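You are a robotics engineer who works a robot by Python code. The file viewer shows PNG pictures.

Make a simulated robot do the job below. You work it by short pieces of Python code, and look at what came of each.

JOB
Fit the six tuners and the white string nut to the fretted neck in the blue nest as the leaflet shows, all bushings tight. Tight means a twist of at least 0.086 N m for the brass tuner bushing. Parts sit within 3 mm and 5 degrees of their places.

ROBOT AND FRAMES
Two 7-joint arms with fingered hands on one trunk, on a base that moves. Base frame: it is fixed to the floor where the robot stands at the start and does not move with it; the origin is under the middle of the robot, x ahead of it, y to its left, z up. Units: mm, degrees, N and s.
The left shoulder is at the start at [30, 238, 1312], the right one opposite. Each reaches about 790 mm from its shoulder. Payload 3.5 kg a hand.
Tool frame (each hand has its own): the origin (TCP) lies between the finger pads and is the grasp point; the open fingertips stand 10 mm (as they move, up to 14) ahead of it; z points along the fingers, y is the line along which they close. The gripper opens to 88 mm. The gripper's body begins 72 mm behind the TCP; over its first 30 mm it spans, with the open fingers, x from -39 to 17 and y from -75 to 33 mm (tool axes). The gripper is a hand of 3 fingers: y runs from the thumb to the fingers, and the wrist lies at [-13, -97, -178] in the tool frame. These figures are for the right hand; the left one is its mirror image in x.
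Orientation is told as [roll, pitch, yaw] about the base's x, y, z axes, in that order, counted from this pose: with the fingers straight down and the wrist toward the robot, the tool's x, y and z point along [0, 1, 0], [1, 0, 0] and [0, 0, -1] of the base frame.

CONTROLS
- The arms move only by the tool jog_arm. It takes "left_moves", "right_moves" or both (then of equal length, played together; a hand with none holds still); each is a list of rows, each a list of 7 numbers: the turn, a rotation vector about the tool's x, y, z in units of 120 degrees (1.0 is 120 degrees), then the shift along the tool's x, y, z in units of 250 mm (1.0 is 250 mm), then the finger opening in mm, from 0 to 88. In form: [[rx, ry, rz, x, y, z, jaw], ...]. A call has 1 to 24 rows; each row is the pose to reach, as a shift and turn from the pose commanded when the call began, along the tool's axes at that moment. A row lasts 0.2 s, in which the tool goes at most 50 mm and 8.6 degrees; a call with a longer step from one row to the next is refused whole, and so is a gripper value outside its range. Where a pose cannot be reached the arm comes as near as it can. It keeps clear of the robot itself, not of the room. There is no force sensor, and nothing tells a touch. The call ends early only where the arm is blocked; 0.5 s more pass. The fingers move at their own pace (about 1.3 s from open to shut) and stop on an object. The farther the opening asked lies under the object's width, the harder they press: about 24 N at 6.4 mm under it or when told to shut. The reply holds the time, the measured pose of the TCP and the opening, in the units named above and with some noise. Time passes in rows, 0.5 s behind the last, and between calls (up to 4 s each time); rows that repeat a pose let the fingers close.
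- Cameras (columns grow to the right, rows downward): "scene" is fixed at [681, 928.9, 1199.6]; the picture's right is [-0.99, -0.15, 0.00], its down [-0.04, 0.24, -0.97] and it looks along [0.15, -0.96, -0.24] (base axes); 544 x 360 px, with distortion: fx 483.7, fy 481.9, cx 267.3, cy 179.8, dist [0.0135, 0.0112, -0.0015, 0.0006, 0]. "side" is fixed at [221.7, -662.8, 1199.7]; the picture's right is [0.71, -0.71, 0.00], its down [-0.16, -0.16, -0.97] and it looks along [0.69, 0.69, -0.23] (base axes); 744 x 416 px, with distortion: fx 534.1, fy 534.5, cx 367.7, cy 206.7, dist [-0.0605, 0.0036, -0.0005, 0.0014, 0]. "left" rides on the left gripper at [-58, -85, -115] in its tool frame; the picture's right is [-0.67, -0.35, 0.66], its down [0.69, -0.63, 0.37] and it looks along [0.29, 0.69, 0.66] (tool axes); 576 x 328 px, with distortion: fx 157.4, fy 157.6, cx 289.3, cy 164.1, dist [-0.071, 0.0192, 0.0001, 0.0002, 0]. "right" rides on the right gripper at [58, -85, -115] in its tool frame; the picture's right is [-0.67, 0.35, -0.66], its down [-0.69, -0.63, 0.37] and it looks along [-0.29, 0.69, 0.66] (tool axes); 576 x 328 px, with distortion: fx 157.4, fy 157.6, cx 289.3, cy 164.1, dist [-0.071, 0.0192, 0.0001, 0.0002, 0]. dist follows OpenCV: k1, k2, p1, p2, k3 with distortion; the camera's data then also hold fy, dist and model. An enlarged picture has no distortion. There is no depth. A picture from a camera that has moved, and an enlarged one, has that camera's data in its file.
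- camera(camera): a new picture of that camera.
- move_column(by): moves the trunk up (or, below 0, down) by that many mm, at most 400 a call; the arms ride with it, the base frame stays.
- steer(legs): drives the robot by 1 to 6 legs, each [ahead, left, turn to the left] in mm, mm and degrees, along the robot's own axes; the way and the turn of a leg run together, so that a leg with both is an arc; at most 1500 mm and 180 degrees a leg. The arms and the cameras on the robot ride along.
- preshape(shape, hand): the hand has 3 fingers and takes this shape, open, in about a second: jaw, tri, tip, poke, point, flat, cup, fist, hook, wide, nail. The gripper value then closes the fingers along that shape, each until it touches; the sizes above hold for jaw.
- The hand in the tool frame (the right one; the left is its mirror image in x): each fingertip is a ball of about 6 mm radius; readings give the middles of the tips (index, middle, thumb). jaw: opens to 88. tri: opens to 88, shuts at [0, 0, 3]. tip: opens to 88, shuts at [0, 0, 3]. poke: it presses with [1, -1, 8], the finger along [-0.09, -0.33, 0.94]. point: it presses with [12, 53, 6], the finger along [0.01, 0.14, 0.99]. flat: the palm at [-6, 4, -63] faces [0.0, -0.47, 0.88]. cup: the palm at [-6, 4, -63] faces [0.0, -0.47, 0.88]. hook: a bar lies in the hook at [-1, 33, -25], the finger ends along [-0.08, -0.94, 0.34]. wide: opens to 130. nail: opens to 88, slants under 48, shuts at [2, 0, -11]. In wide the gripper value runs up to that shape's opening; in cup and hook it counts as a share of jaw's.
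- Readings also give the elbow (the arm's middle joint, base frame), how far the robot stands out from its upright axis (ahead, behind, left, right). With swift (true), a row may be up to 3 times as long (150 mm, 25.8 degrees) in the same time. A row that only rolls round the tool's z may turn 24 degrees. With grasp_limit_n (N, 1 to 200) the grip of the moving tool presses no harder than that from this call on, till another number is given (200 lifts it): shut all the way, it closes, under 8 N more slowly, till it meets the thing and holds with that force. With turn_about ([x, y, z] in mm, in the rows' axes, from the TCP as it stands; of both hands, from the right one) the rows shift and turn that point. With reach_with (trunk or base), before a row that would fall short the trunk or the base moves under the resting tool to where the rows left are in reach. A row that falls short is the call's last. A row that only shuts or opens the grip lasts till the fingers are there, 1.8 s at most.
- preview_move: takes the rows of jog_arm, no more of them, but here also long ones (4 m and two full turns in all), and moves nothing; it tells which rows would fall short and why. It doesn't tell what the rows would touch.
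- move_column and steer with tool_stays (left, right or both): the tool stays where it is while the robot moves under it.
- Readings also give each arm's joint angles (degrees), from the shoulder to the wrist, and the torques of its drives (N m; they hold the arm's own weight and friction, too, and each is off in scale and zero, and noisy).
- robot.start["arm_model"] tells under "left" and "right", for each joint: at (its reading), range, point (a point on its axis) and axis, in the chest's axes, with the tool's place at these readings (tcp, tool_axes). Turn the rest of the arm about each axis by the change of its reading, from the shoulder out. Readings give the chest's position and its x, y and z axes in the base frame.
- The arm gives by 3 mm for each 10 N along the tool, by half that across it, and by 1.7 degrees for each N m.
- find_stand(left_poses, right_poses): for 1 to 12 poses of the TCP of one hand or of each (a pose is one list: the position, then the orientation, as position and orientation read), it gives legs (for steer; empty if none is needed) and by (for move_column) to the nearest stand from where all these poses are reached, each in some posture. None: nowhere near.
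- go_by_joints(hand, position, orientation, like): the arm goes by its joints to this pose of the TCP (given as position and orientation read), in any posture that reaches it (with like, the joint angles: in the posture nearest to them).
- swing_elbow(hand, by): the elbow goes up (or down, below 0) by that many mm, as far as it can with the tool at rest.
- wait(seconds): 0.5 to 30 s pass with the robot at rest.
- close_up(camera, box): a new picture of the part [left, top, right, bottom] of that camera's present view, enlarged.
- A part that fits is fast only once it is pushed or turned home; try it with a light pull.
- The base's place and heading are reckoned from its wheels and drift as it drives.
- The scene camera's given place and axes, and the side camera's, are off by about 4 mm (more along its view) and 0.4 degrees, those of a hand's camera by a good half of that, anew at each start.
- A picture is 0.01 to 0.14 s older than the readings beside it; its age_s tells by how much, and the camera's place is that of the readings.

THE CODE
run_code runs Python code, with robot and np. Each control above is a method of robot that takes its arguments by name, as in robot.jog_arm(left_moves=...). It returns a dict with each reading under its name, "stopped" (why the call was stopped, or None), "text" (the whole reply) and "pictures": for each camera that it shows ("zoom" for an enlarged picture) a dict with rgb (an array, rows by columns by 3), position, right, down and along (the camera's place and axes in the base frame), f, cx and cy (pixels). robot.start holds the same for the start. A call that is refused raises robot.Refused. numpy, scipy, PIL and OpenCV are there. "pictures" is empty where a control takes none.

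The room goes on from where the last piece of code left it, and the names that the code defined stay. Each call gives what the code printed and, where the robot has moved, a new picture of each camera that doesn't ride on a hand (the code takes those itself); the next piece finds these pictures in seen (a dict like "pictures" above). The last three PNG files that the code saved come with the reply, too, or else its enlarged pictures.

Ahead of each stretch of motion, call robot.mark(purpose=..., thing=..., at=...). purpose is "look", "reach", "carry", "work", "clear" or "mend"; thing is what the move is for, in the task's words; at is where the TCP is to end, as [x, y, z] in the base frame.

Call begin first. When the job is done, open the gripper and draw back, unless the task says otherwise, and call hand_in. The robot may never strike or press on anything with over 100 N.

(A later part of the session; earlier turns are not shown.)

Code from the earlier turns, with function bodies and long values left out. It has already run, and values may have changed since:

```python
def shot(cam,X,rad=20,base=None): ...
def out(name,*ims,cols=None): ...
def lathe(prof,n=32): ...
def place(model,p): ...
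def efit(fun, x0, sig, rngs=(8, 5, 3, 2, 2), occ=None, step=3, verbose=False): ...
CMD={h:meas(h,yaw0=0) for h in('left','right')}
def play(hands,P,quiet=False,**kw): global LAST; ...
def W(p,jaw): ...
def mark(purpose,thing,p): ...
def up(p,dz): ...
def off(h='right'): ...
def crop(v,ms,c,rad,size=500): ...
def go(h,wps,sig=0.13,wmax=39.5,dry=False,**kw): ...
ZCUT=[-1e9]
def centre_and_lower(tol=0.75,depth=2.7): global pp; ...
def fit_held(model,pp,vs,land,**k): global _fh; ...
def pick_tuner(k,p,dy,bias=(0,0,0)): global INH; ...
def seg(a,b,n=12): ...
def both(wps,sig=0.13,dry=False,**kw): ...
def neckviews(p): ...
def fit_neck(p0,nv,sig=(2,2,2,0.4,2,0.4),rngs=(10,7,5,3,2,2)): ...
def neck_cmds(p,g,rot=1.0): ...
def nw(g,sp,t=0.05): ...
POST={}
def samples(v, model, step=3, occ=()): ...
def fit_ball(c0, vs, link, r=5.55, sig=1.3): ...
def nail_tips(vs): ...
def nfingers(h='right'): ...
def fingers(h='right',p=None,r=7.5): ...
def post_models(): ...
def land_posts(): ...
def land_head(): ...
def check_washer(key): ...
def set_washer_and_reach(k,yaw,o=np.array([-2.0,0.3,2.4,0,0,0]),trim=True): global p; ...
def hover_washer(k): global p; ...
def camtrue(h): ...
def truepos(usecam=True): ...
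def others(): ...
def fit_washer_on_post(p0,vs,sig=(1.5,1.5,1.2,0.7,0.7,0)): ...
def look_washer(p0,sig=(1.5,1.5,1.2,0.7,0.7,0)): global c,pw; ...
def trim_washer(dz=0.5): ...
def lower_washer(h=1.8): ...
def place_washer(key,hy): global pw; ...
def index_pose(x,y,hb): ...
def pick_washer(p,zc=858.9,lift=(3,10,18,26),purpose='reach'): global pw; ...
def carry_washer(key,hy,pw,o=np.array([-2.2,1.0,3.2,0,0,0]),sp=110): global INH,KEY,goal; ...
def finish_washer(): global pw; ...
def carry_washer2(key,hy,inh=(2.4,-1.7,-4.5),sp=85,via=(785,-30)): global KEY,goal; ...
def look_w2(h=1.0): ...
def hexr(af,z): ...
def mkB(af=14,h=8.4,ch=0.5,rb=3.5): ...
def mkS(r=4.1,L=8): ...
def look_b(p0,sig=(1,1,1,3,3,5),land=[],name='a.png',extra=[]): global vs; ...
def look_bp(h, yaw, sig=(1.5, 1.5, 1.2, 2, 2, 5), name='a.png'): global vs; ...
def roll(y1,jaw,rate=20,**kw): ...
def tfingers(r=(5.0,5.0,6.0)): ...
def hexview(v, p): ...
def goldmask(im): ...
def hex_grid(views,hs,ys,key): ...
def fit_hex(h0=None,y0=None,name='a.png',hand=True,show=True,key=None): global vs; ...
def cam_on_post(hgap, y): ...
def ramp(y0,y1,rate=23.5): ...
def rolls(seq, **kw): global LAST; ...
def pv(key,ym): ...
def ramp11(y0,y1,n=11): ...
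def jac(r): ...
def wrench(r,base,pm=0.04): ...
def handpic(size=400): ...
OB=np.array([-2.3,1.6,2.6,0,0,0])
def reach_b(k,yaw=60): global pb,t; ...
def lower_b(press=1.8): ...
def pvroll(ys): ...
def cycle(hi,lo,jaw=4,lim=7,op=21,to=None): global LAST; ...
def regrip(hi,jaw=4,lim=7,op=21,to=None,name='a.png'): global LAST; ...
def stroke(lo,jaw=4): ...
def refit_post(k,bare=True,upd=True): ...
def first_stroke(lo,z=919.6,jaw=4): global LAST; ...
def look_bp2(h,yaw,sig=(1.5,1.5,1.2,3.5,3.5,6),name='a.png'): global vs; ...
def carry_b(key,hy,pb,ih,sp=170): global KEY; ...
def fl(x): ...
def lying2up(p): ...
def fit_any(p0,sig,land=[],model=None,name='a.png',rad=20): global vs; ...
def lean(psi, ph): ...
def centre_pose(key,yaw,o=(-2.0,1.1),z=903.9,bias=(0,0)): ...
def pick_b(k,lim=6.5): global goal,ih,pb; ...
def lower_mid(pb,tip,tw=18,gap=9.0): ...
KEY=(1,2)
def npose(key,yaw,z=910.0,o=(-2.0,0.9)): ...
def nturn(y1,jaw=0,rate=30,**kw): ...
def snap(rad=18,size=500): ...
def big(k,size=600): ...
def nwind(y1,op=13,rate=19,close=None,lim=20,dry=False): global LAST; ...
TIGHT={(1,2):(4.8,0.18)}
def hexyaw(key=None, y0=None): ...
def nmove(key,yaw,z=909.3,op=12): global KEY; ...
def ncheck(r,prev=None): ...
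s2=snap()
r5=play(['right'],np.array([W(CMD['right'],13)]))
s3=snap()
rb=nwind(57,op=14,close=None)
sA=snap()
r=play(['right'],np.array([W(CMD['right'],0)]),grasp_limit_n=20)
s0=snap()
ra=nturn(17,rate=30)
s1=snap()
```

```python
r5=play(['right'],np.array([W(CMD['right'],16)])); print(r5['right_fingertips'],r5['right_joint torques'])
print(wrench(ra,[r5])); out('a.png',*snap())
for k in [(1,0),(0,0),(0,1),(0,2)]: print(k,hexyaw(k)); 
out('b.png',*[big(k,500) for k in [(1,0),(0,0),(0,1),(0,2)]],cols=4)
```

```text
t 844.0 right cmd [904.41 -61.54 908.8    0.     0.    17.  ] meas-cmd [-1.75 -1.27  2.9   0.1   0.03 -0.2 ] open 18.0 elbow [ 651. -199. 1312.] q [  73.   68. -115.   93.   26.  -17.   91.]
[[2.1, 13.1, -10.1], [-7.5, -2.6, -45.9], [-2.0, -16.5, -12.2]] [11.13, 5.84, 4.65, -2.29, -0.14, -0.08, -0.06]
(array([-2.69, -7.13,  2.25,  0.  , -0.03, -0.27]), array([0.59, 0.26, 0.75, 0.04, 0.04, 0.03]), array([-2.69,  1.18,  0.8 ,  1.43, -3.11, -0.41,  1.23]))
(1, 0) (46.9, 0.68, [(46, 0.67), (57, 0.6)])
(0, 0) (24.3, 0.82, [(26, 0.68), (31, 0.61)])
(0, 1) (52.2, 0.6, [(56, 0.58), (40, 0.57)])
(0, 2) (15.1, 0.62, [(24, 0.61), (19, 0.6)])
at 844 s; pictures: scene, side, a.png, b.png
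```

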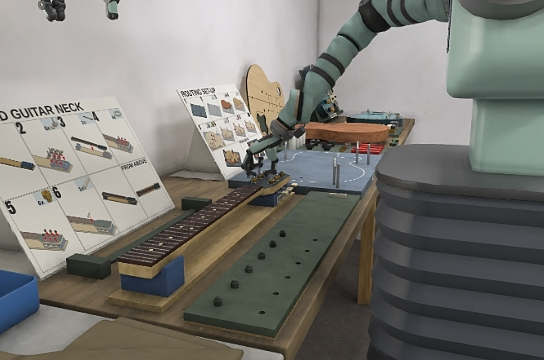

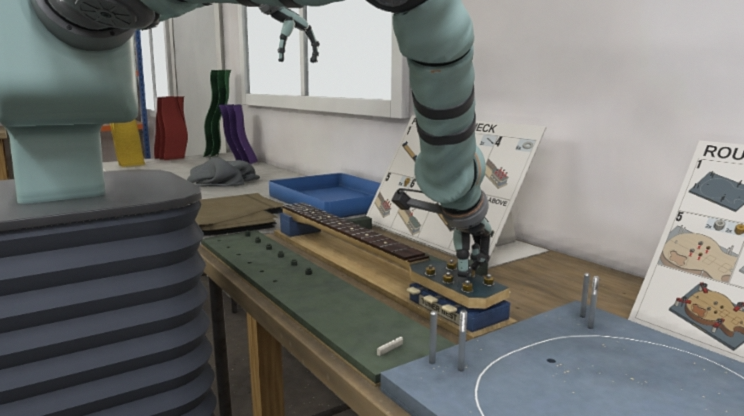

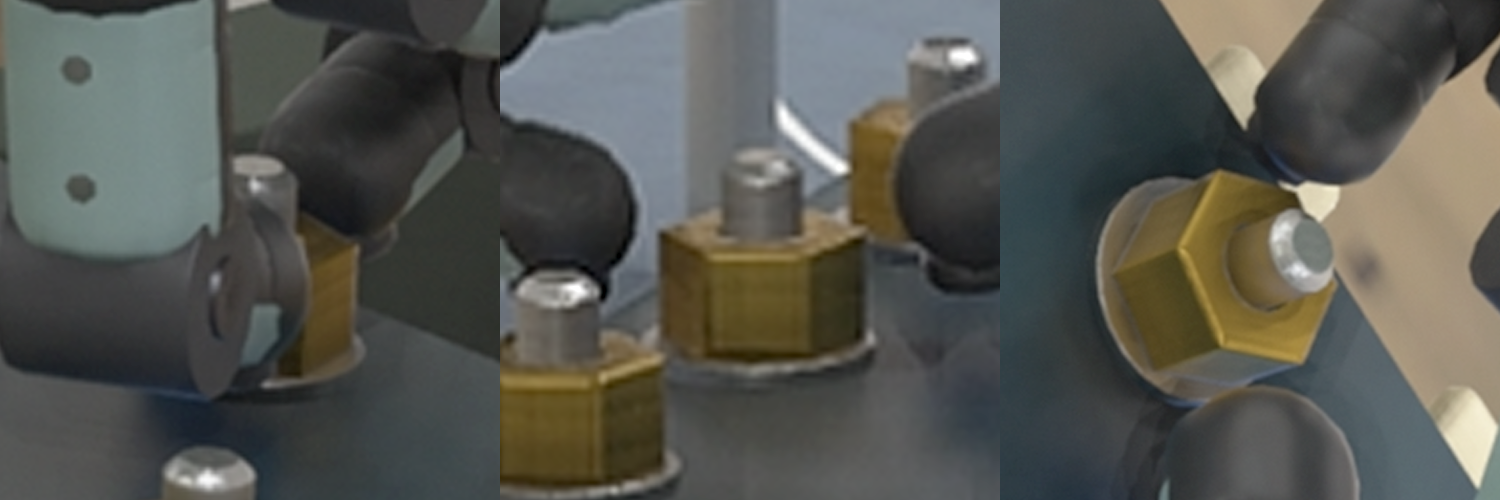

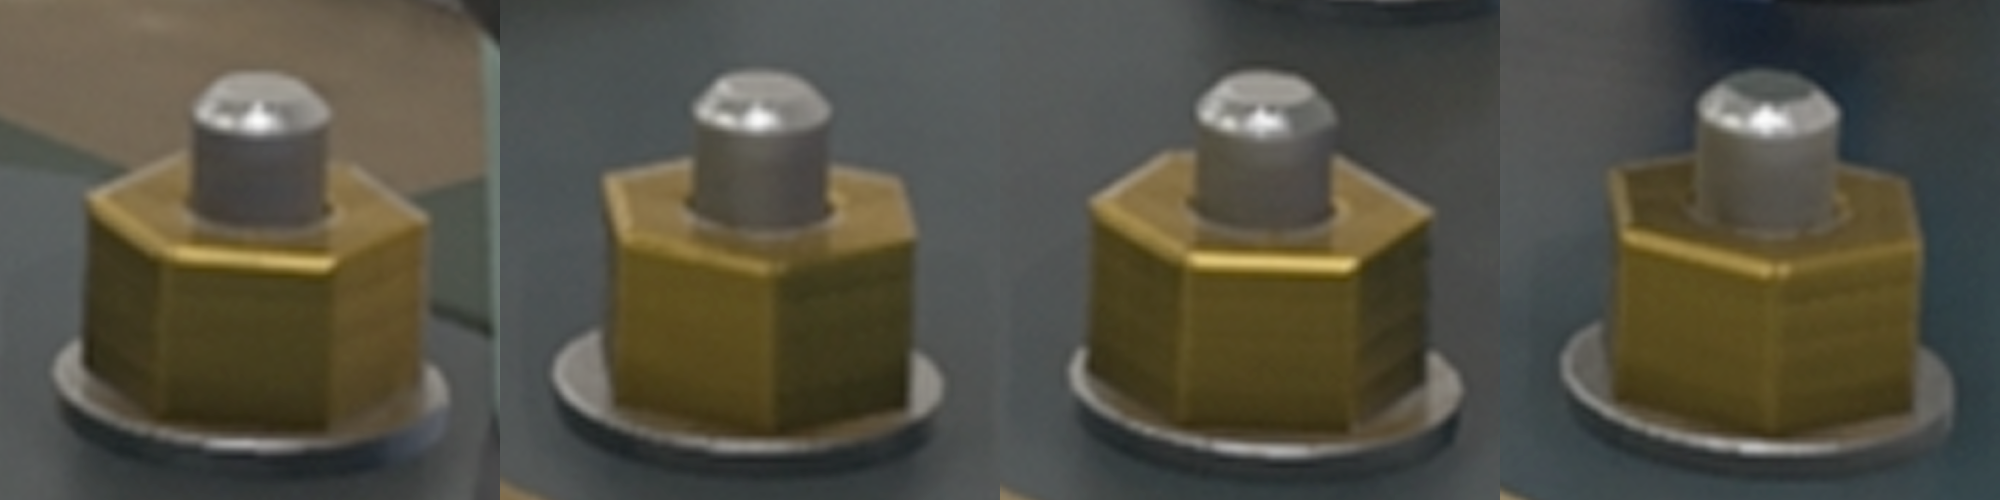

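```python
TIGHT[(1,1)]=(49,0.25)
L=[]
for k in [(1,0),(0,0),(0,1),(0,2)]:
    PM=[('h',lathe([(3,-4.6),(3,-1.1),(1.9,0)]))]; v=[shot('side',POST[k][:3],14),shot('scene',POST[k][:3],14)]; ZCUT[0]=923.2
    q=efit(lambda x:[(a,place(PM,x)) for a in v],POST[k],[0.8,0.8,0.2,0,0,0],(6,4,2,2),occ=lambda a:nfingers(),step=1.5); ZCUT[0]=-1e9
    print(k,q[:3]-POST[k][:3],efit.sd[:2],efit.inl); L+=[crop(a,[place(PM,q)],POST[k][:3]-[0,0,6],12,350) for a in v]
    if efit.inl>0.6: POST[k][:2]=q[:2]
out('a.png',*L[::2],*L[1::2],cols=4)
```

```text
(1, 0) [-0.06 -0.28  0.02] [0.3  0.33] 0.8767203612025053
(0, 0) [ 0.13 -0.44  0.04] [0.21 0.26] 0.8531803215023124
(0, 1) [ 0.13 -0.38  0.  ] [0.25 0.28] 0.8257314196921762
(0, 2) [ 0.3  -0.53  0.1 ] [0.22 0.23] 0.9404973592779082
at 844 s; pictures: a.png
```

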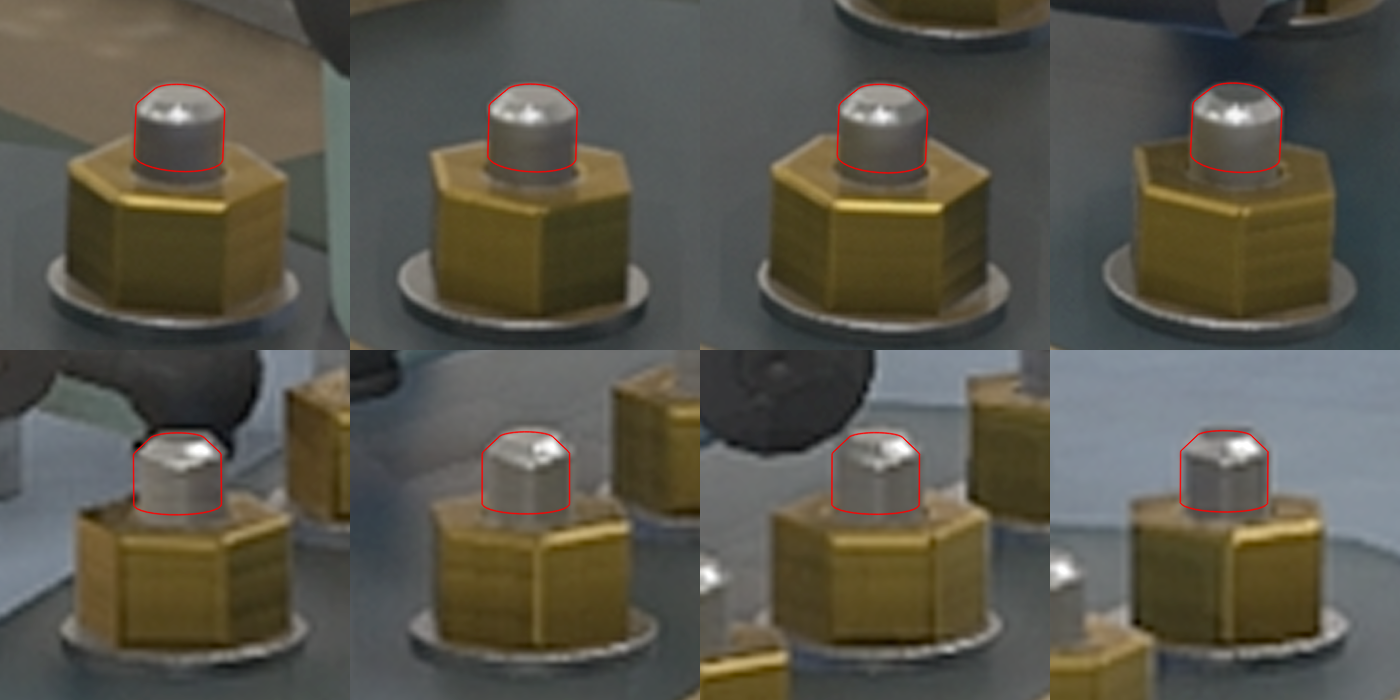

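```python
def nmove(key,yaw,z=908.8,op=17,o=(-1.3,0.9)):
    global KEY
    c0=CMD['right'].copy(); g=npose(key,yaw,z,o=o); dy=yaw-c0[5]
    a=up(c0,16); a[5]+=np.clip(0.12*dy,-12,12); b=up(g,16); b[5]-=np.clip(0.03*dy,-3,3)
    wp=[(a,op,45),(b,op,70),(up(g,7),op,35),(g,op,20)]
    tx=go('right',wp,sig=0.1,dry=True)
    if not tx.startswith('every'): print(tx); raise RuntimeError('reach')
    KEY=key; mark('reach','brass tuner bushing',g+OB)
    r0=go('right',wp,sig=0.1); print(r0['right_fingertips'],r0['right_joint torques']); nmove.im=snap()
    if off()[2]>3.7 or r0['right_fingertips'][2][2]<-12.9: out('a.png',*nmove.im); return None
    mark('work','brass tuner bushing',g+OB)
    r=play(['right'],np.array([W(g,0)]),grasp_limit_n=20); print(r['right_fingertips'],r['right_joint torques'])
    s=snap(); out('a.png',*nmove.im,*s,cols=3); nmove.im=s
    return r
r=nmove((1,0),106)
```

```text
t 847.5 right cmd [904.73 -16.87 908.8    0.     0.   106.  ] meas-cmd [-0.8   0.96  2.6   0.29  0.08 -0.3 ] open 16.9 elbow [ 717. -105. 1275.] q [  77.   44. -126.   50.  -25.   73.   33.]
[[2.1, 13.1, -10.1], [-7.9, -4.0, -39.8], [2.2, -15.3, -12.2]] [14.38, 6.55, 2.89, -3.61, 0.26, 0.07, 0.03]
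t 849.0 right cmd [904.73 -16.87 908.8    0.     0.   106.  ] meas-cmd [-0.23  1.18  3.1   0.19  0.05 -0.3 ] open 5.2 elbow [ 718. -104. 1276.] q [  78.   45. -126.   51.  -25.   73.   33.]
[[2.8, 6.6, -9.7], [-6.9, -2.6, -44.7], [1.5, -14.0, -11.4]] [12.42, 5.54, 2.44, -3.75, -0.03, 0.07, -0.08]
at 849 s; pictures: scene, side, a.png
```

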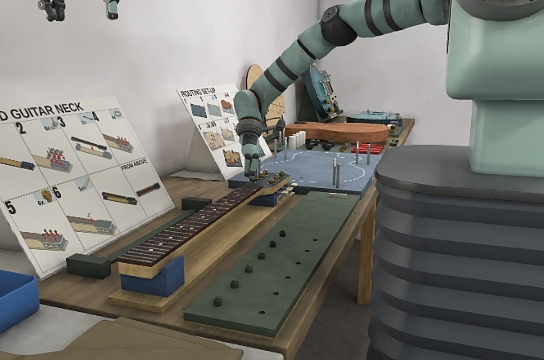

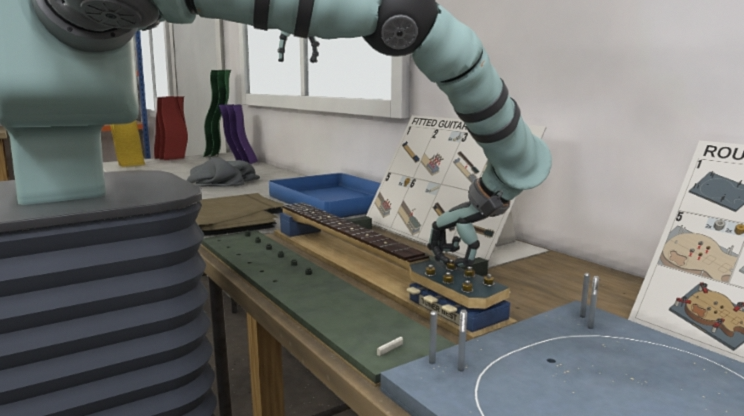

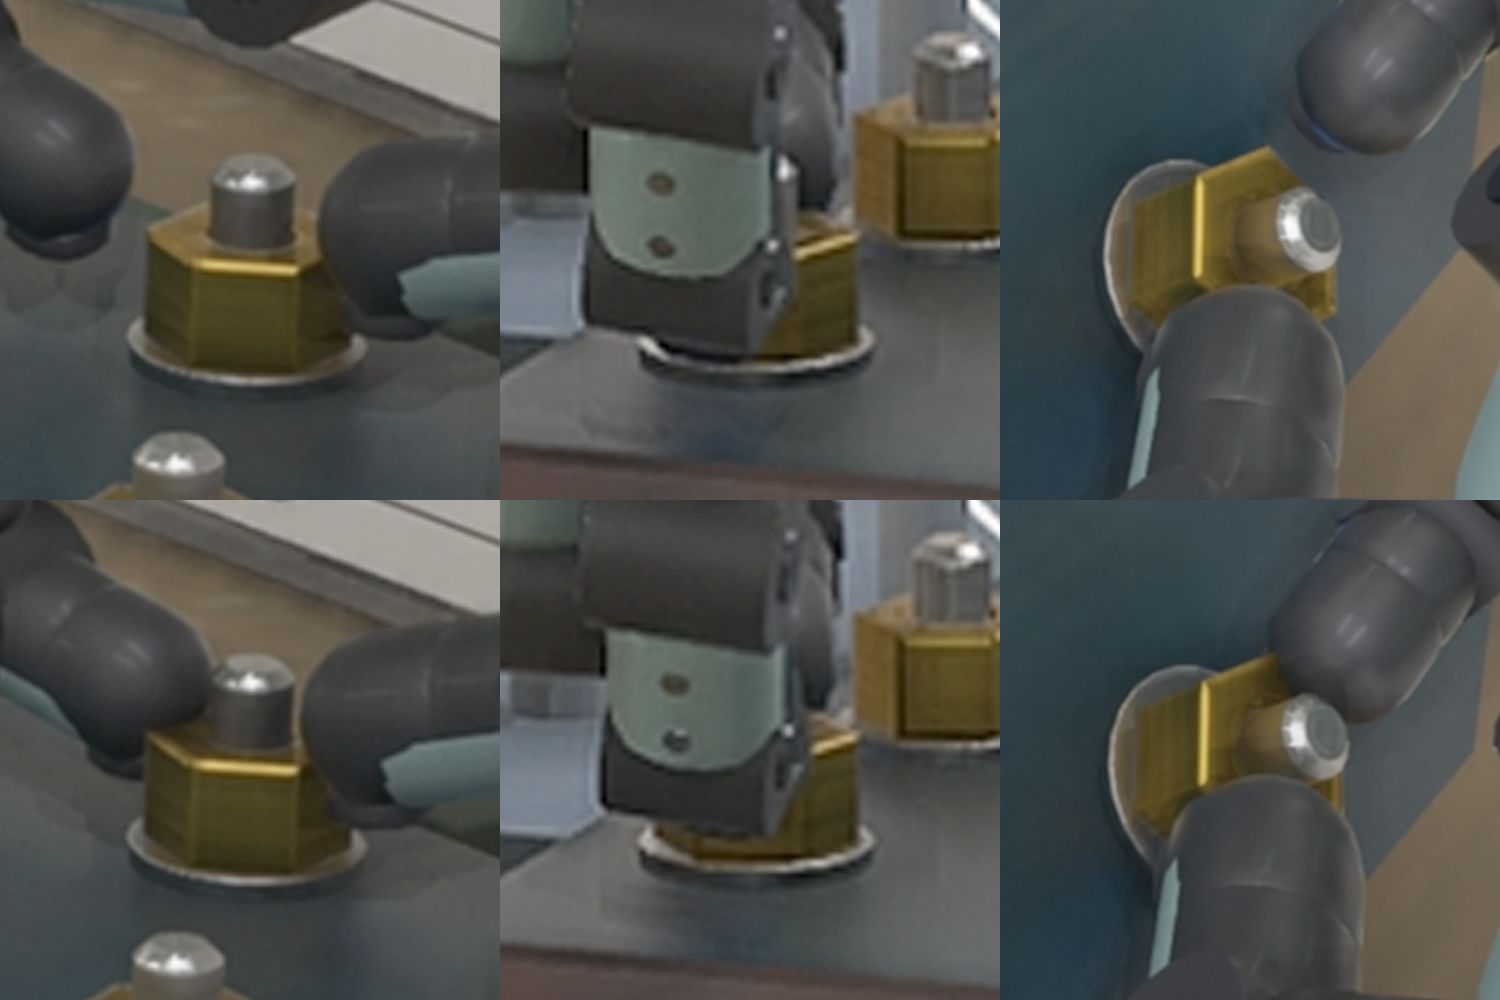

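```python
s0=nmove.im
ra=nturn(21,rate=38); print(ra['right_fingertips'],ra['right_joint torques']); s1=snap(); out('a.png',*s0,*s1,cols=3)
```

```text
t 851.8 right cmd [905.7  -20.98 908.8    0.     0.    21.  ] meas-cmd [ 0.71 -0.36  2.7  -0.04  0.09 -0.2 ] open 4.5 elbow [ 672. -179. 1312.] q [  77.   63. -119.   95.   22.  -18.   96.]
[[2.8, 6.6, -9.7], [-7.2, -2.8, -49.1], [0.7, -13.1, -11.1]] [8.36, 4.93, 3.12, -0.11, 0.18, 0.31, 0.04]
at 852 s; pictures: scene, side, a.png
```

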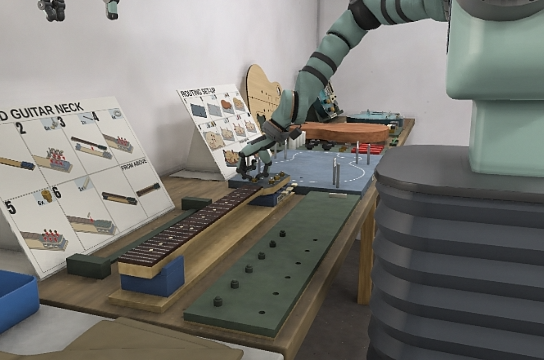

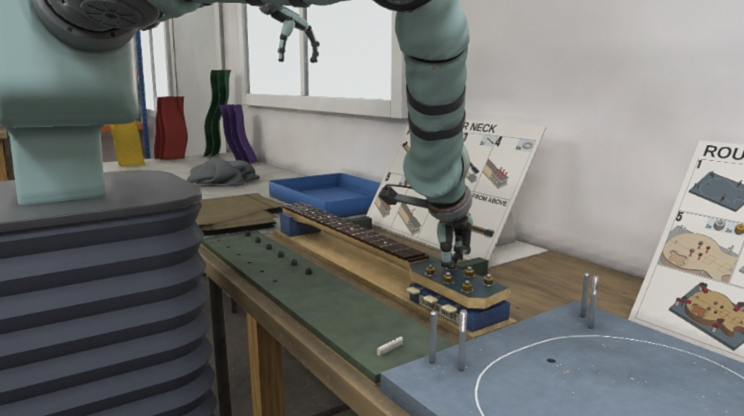

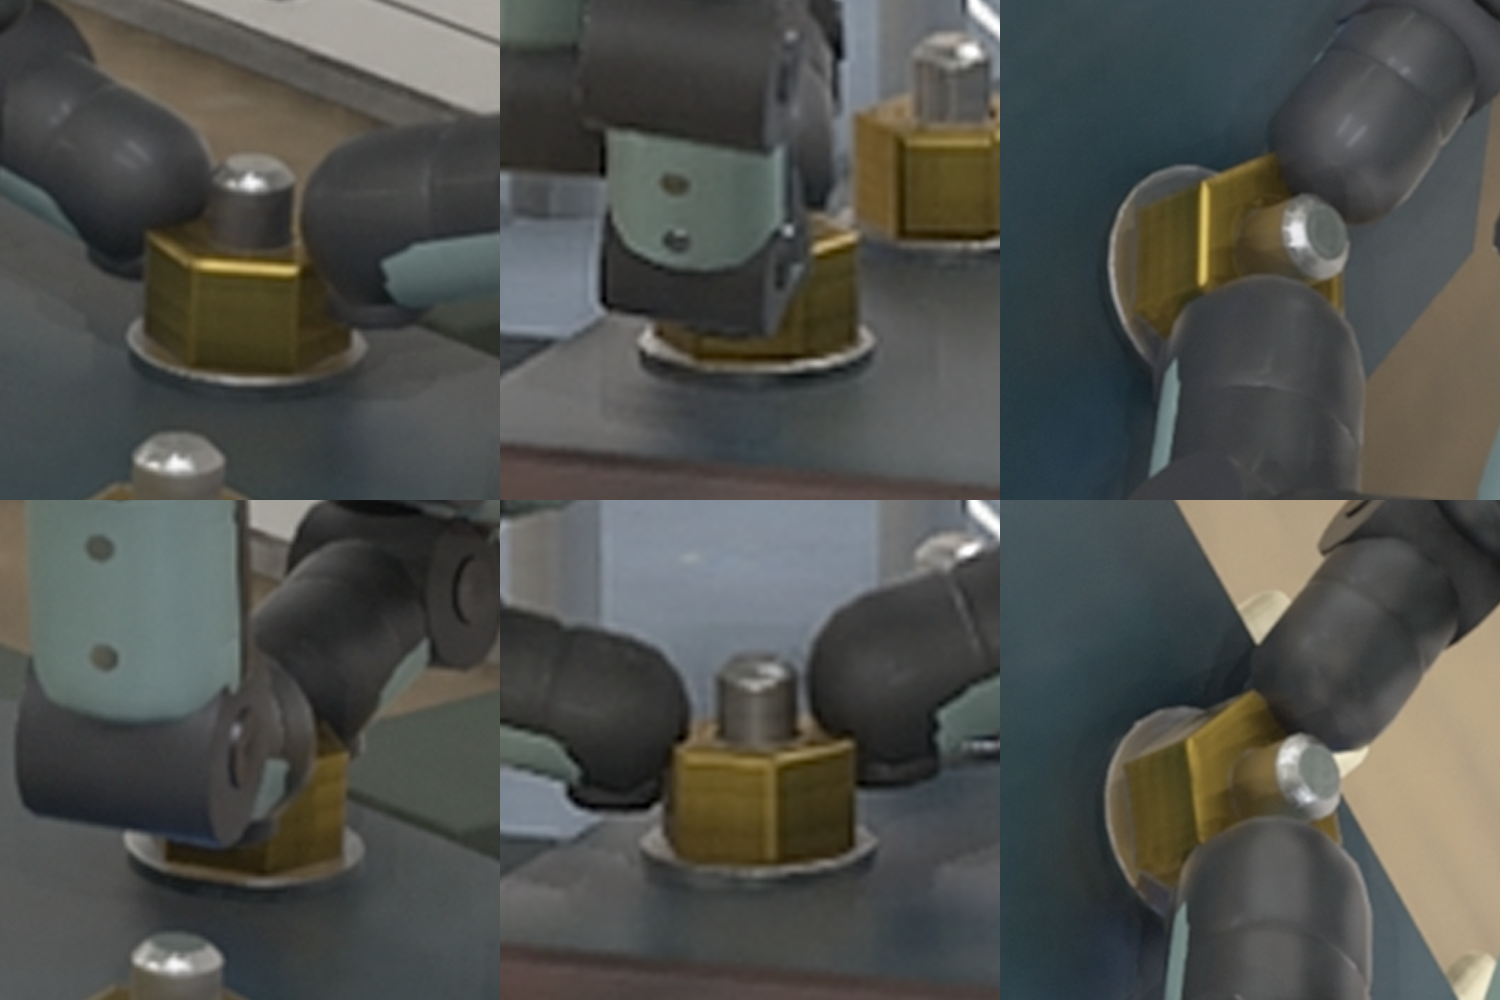

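```python
ra=nturn(-9,rate=28); print(ra['right_fingertips'],ra['right_joint torques']); s2=snap(); out('a.png',*s1,*s2,cols=3)
```

```text
t 853.4 right cmd [904.58 -22.13 908.8    0.     0.    -9.  ] meas-cmd [-1.02 -1.28  2.9  -0.02 -0.1   0.1 ] open 4.3 elbow [ 672. -176. 1296.] q [  73.   61. -110.  100.   39.  -51.  120.]
[[2.0, 7.1, -8.3], [-6.2, -1.5, -49.3], [-0.8, -12.9, -11.2]] [8.78, 3.44, 3.65, 0.23, 0.41, 0.52, 0.04]
at 853 s; pictures: scene, side, a.png
```

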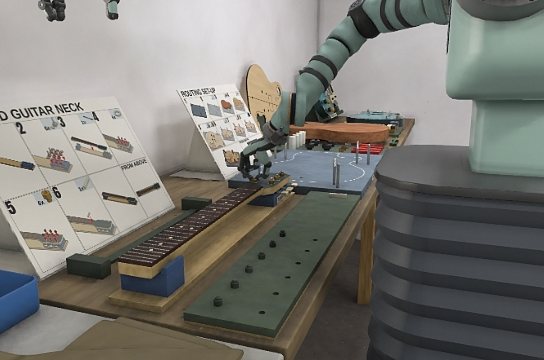

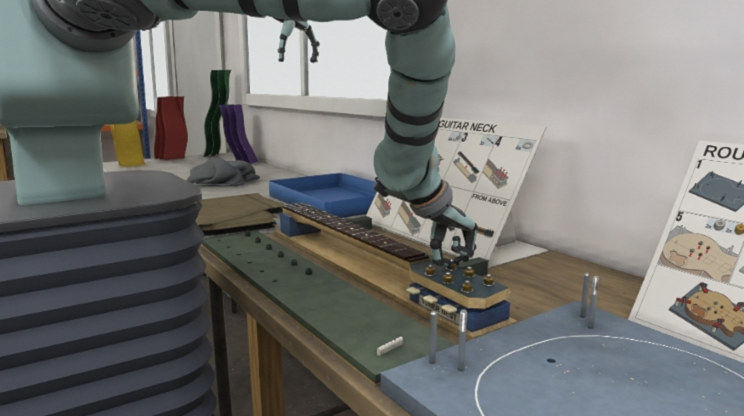

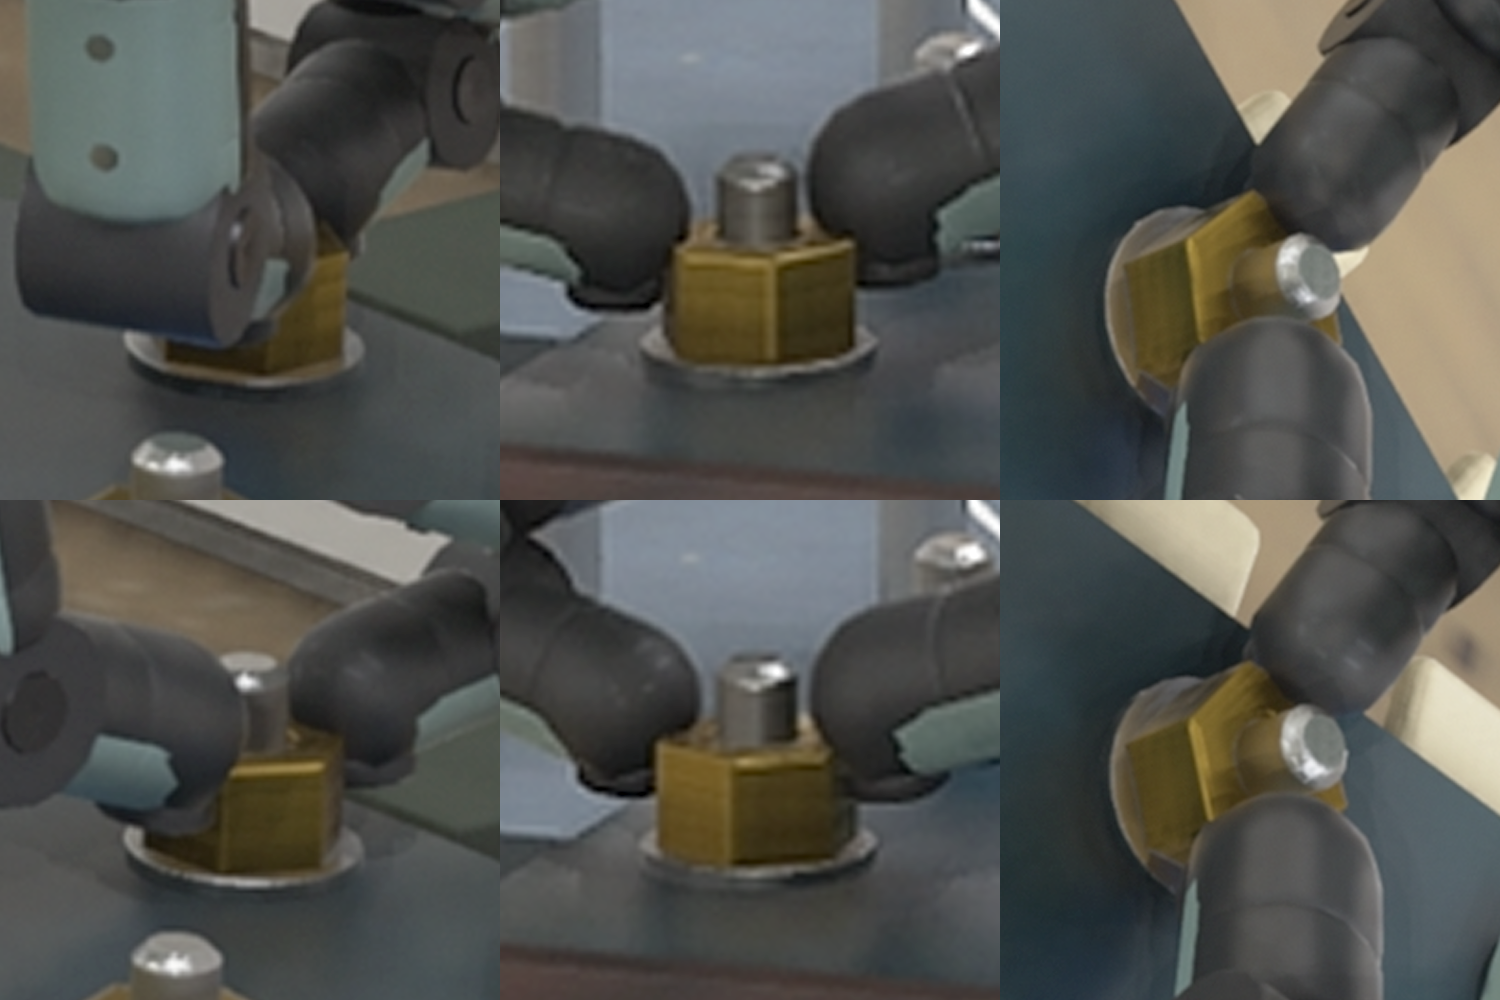

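```python
ra=nturn(-23,rate=24); print(ra['right_fingertips'],ra['right_joint torques']); s3=snap()
r5=play(['right'],np.array([W(CMD['right'],16)])); print(r5['right_fingertips'],r5['right_joint torques'])
print(wrench(ra,[r5])); out('a.png',*s3,*snap(),cols=3)
```

```text
t 854.4 right cmd [903.88 -22.44 908.8    0.     0.   -23.  ] meas-cmd [-0.31 -1.07  4.   -0.09  0.04  0.  ] open 4.3 elbow [ 678. -164. 1289.] q [  73.   58. -108.  100.   48.  -64.  132.]
[[2.0, 7.1, -8.3], [-6.2, -1.5, -49.3], [-0.8, -12.9, -11.2]] [8.95, 2.79, 4.28, 0.28, 0.47, 0.52, 0.15]
t 855.7 right cmd [903.88 -22.44 908.8    0.     0.   -23.  ] meas-cmd [-0.92  0.54  2.2  -0.05  0.13 -0.4 ] open 17.6 elbow [ 683. -163. 1286.] q [  72.   58. -108.  100.   48.  -64.  133.]
[[1.4, 14.6, -10.2], [-7.4, -1.2, -43.4], [1.4, -16.3, -11.2]] [12.01, 6.21, 5.03, -1.3, -0.32, -0.35, -0.08]
(array([-0.96,  3.87, -6.15, -0.06,  0.  , -0.3 ]), array([0.47, 0.23, 0.64, 0.04, 0.04, 0.03]), array([-1.09, -3.11,  1.38, -0.21,  0.65, -2.07, -0.04]))
at 856 s; pictures: scene, side, a.png
```

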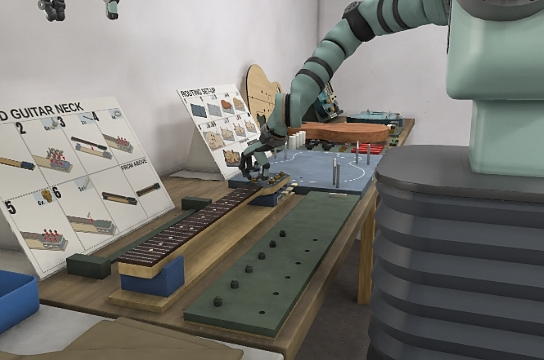

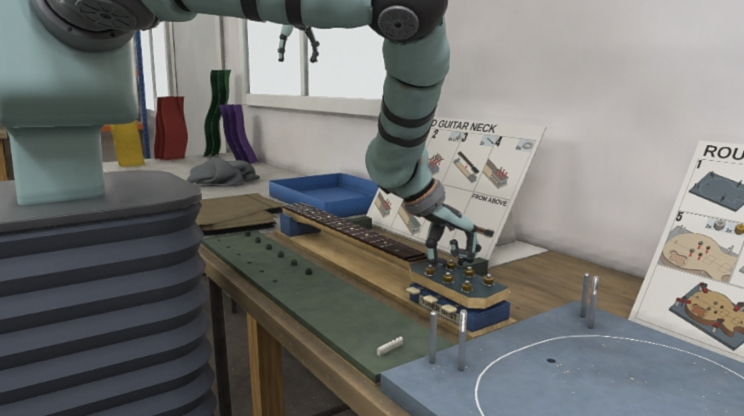

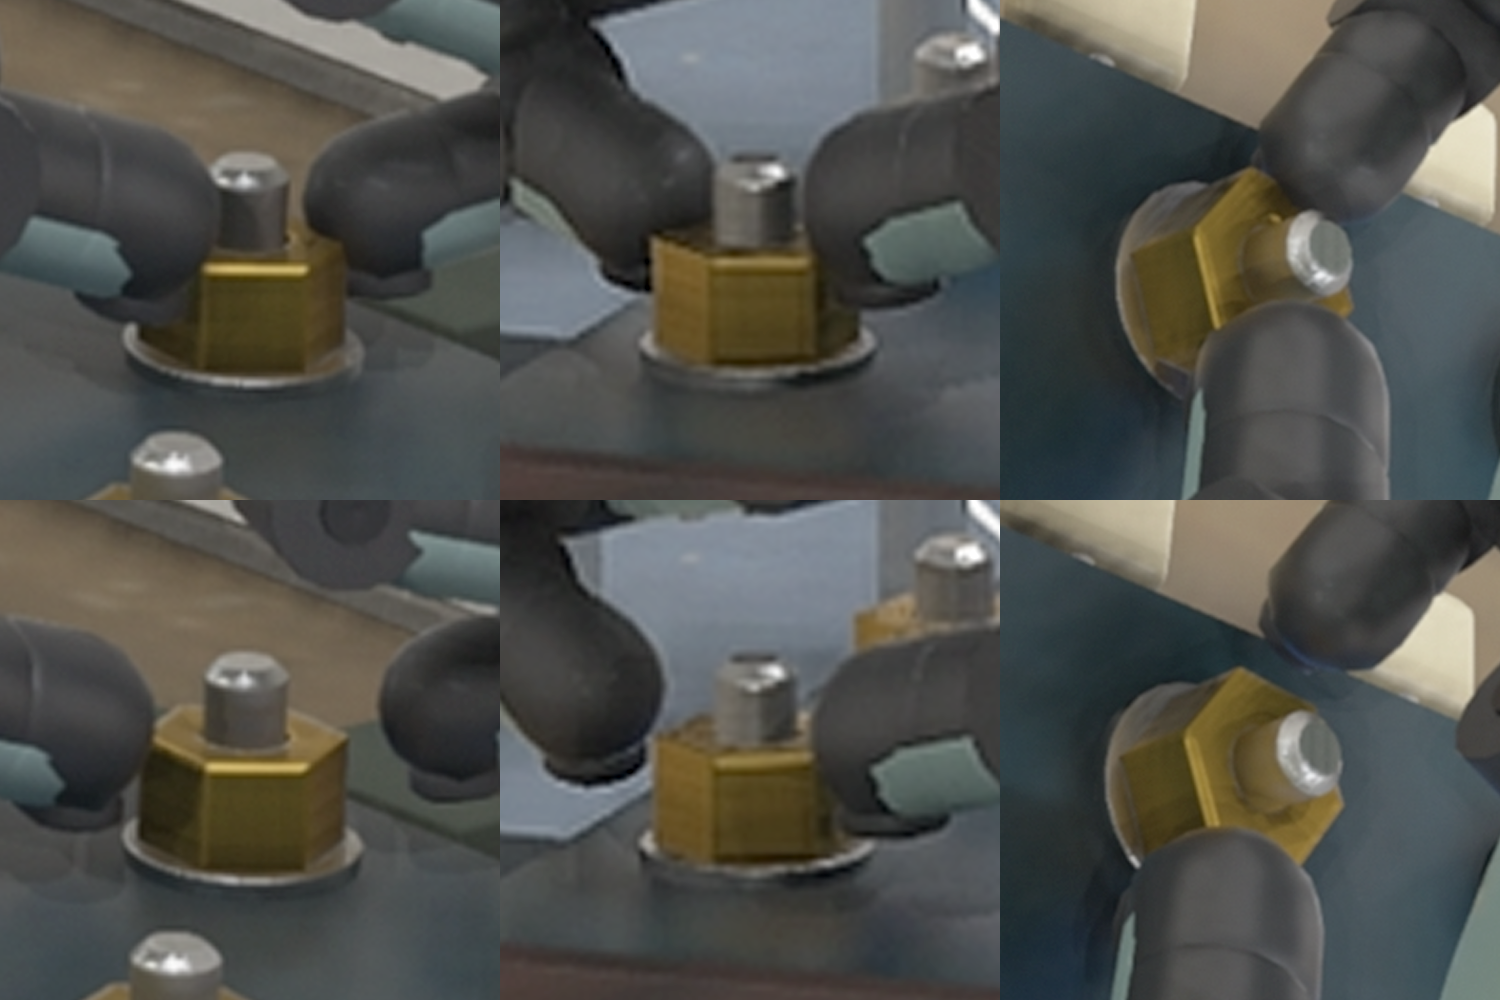

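```python
TIGHT[(1,0)]=(55,0.25)
r=nmove((0,0),23,o=(-1.2,0.7))
if r is not None:
    s0=nmove.im; ra=nturn(-22,rate=32); print(ra['right_fingertips'],ra['right_joint torques']); s1=snap(); out('a.png',*s0,*s1,cols=3)
```

```text
t 858.3 right cmd [861.77 -20.8  908.8    0.     0.    23.  ] meas-cmd [-1.11  0.56  2.3   0.13 -0.05  0.  ] open 16.5 elbow [ 645. -204. 1307.] q [  72.   70. -114.  104.   18.  -23.   96.]
[[1.4, 13.6, -10.4], [-6.6, -2.7, -39.6], [2.6, -15.5, -10.7]] [9.71, 6.31, 4.67, -1.08, -0.19, -0.23, -0.01]
t 859.6 right cmd [861.77 -20.8  908.8    0.     0.    23.  ] meas-cmd [-0.99  0.99  2.6   0.13 -0.05  0.  ] open 6.7 elbow [ 645. -204. 1307.] q [  72.   69. -114.  104.   18.  -23.   96.]
[[2.9, 7.8, -10.8], [-6.6, -2.3, -44.5], [1.9, -13.3, -11.2]] [9.88, 5.8, 3.95, -1.05, -0.04, 0.02, -0.06]
t 861.6 right cmd [859.95 -22.35 908.8    0.     0.   -22.  ] meas-cmd [-0.32 -0.43  3.3   0.13  0.06 -0.1 ] open 5.9 elbow [ 658. -191. 1279.] q [  67.   63. -104.  110.   44.  -71.  136.]
[[2.9, 7.8, -10.8], [-6.9, -1.9, -49.3], [0.8, -13.5, -11.0]] [9.37, 5.0, 4.28, -0.29, 0.04, -0.07, 0.02]
at 862 s; pictures: scene, side, a.png
```

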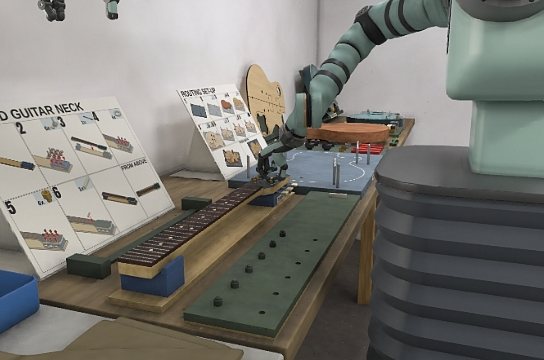

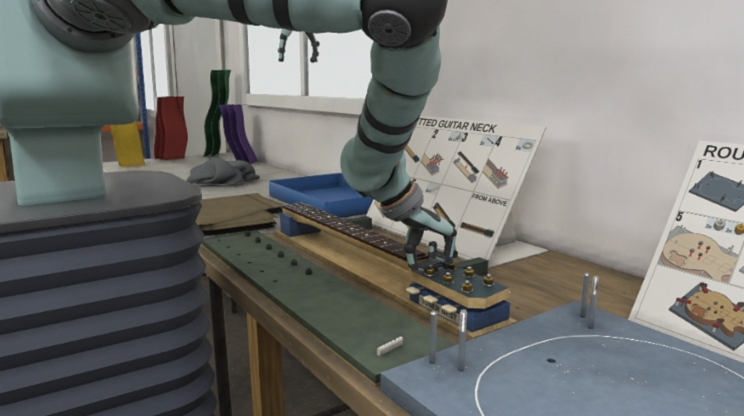

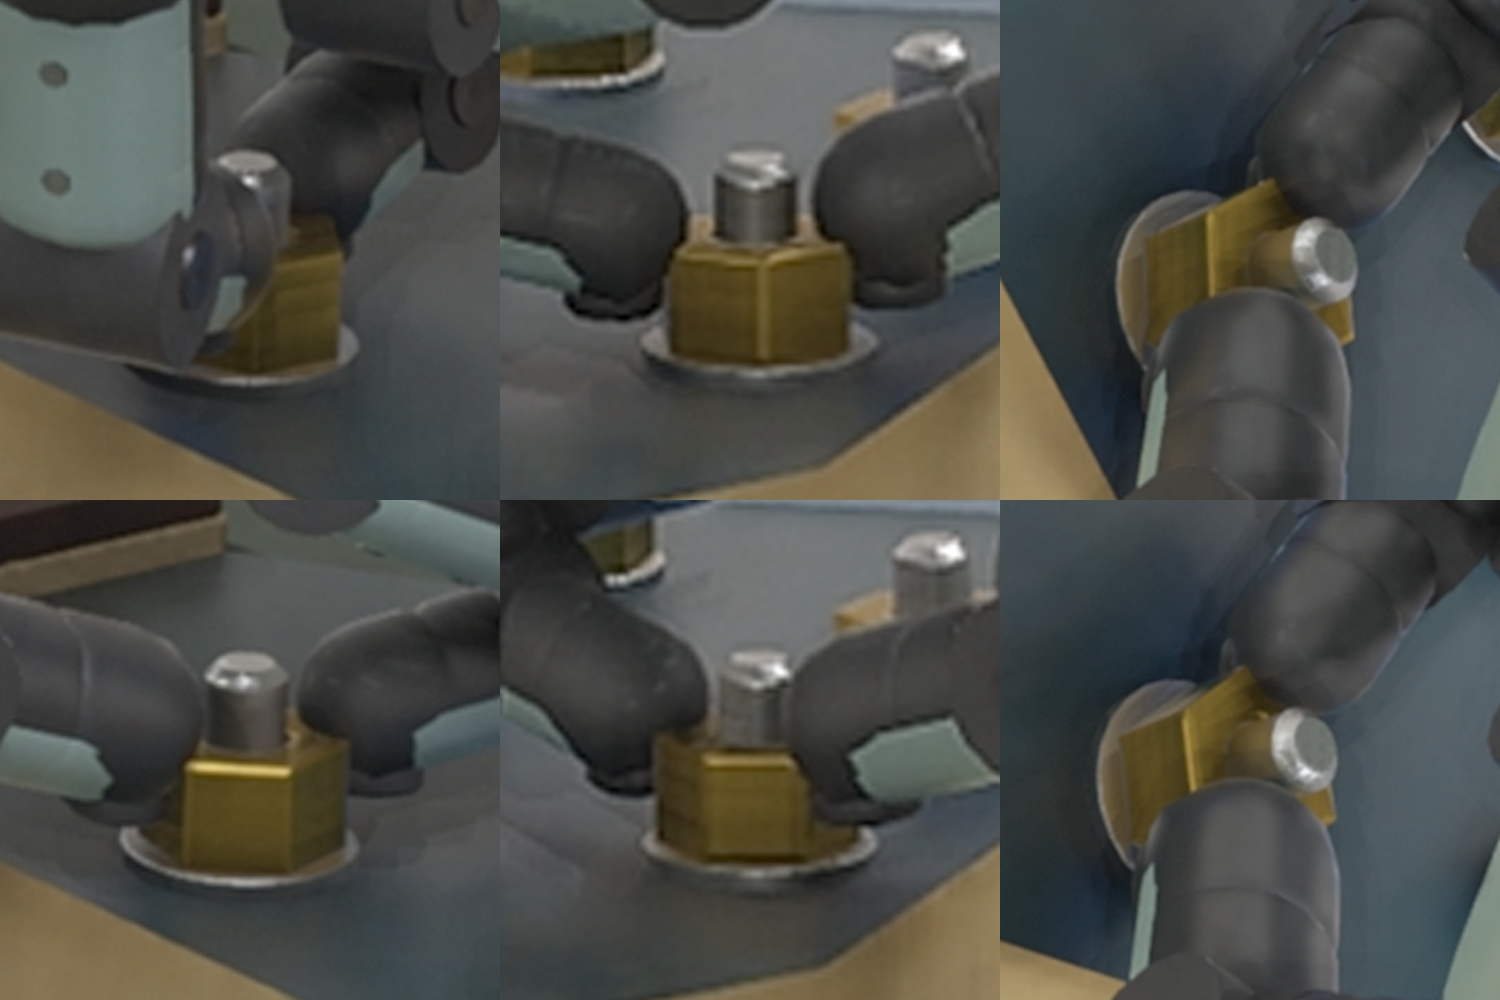

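```python
ra=nturn(-50,rate=26); print(ra['right_fingertips'],ra['right_joint torques']); s2=snap(); out('a.png',*s1,*s2,cols=3)
```

```text
t 863.1 right cmd [858.44 -22.45 908.8    0.     0.   -50.  ] meas-cmd [-0.89 -0.64  2.6   0.22  0.05 -0.  ] open 5.9 elbow [ 678. -160. 1265.] q [  67.   56. -100.  105.   66.  -93.  161.]
[[2.9, 7.8, -10.8], [-6.9, -1.9, -49.3], [0.8, -13.5, -11.0]] [10.04, 4.01, 4.75, 0.22, 0.18, 0.22, 0.02]
at 863 s; pictures: scene, side, a.png
```

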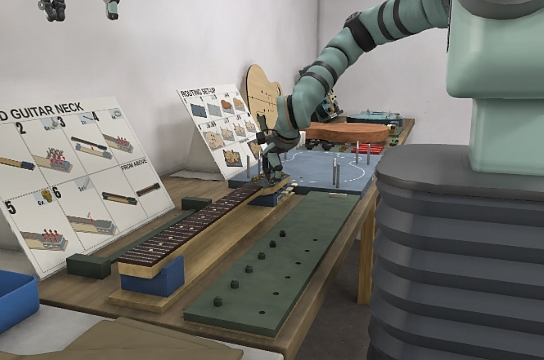

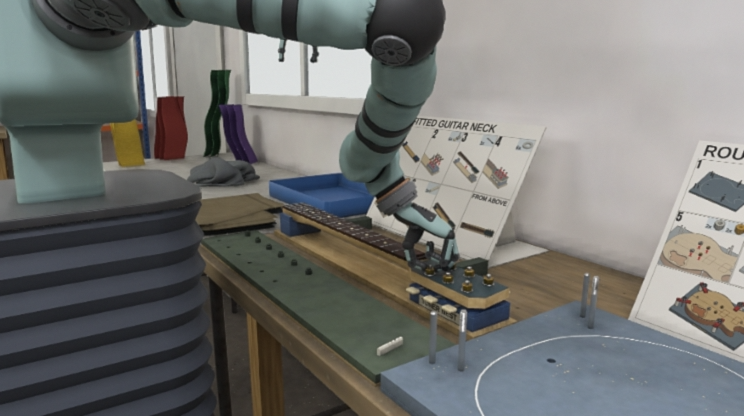

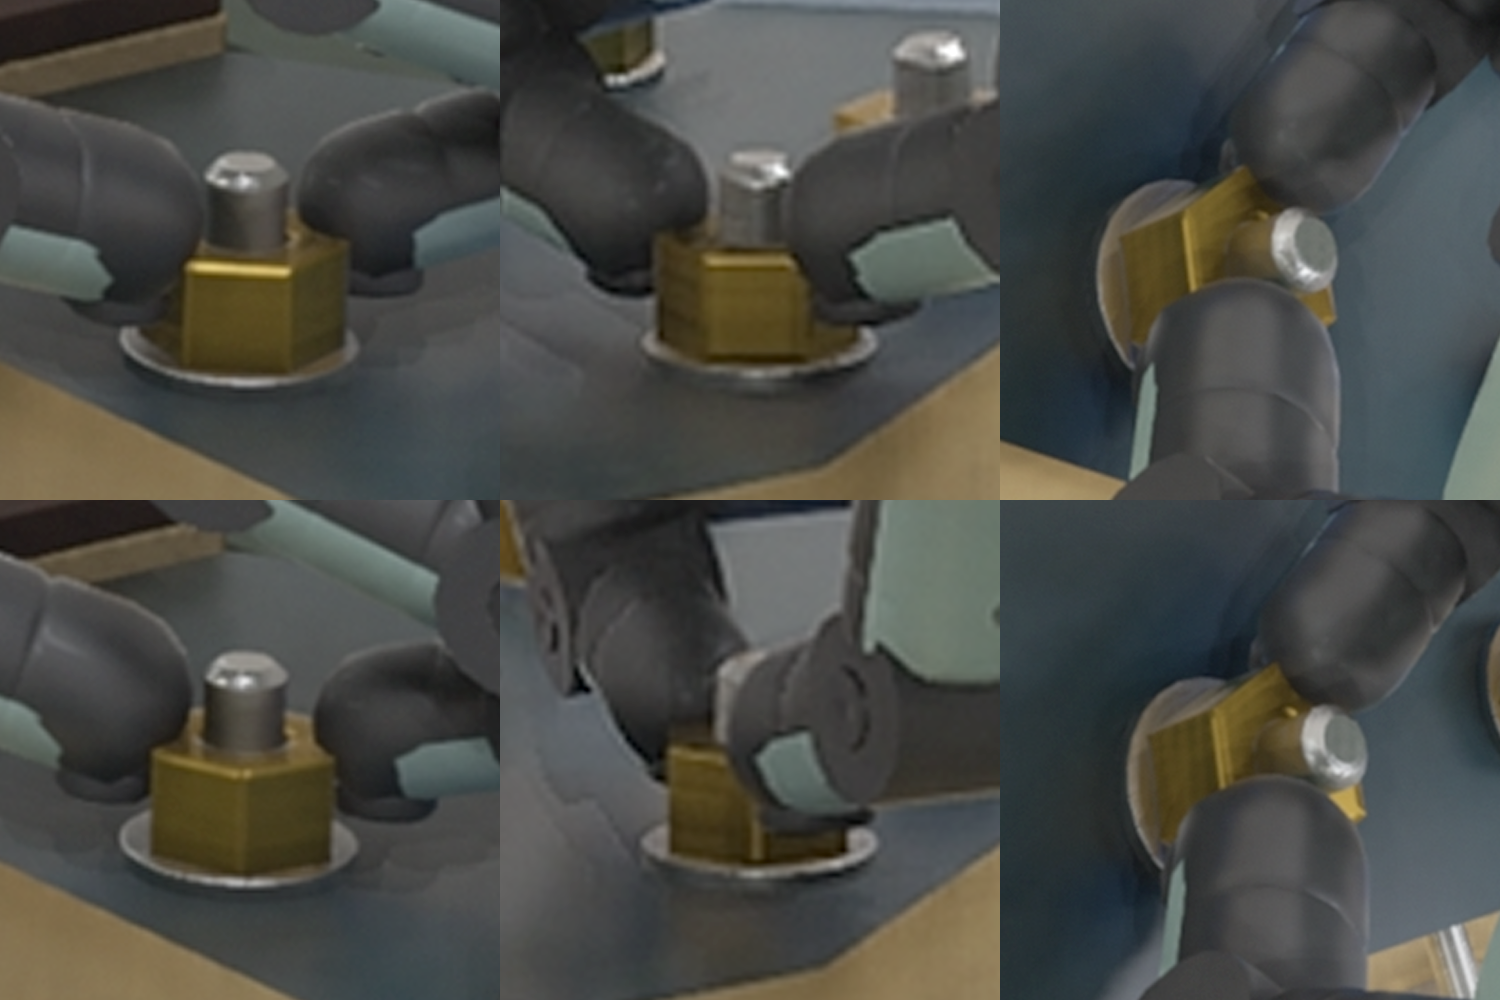

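```python
print(pvroll([-78]))
ra=nturn(-76,rate=24); print(ra['right_fingertips'],ra['right_joint torques']); s3=snap(); out('a.png',*s2,*s3,cols=3)
```

```text
every row is in reach
t 864.8 right cmd [857.15 -21.9  908.8    0.     0.   -76.  ] meas-cmd [ 0.69  1.52  4.6  -0.12  0.07 -0.  ] open 5.7 elbow [ 608. -124. 1106.] q [  31.   37.  -44.   96.   71. -143.  172.]
[[3.1, 10.4, -9.0], [-6.9, -1.9, -49.3], [-2.3, -12.3, -11.2]] [5.61, 3.44, 2.84, 1.79, 0.86, -0.02, -0.1]
at 865 s; pictures: scene, side, a.png
```

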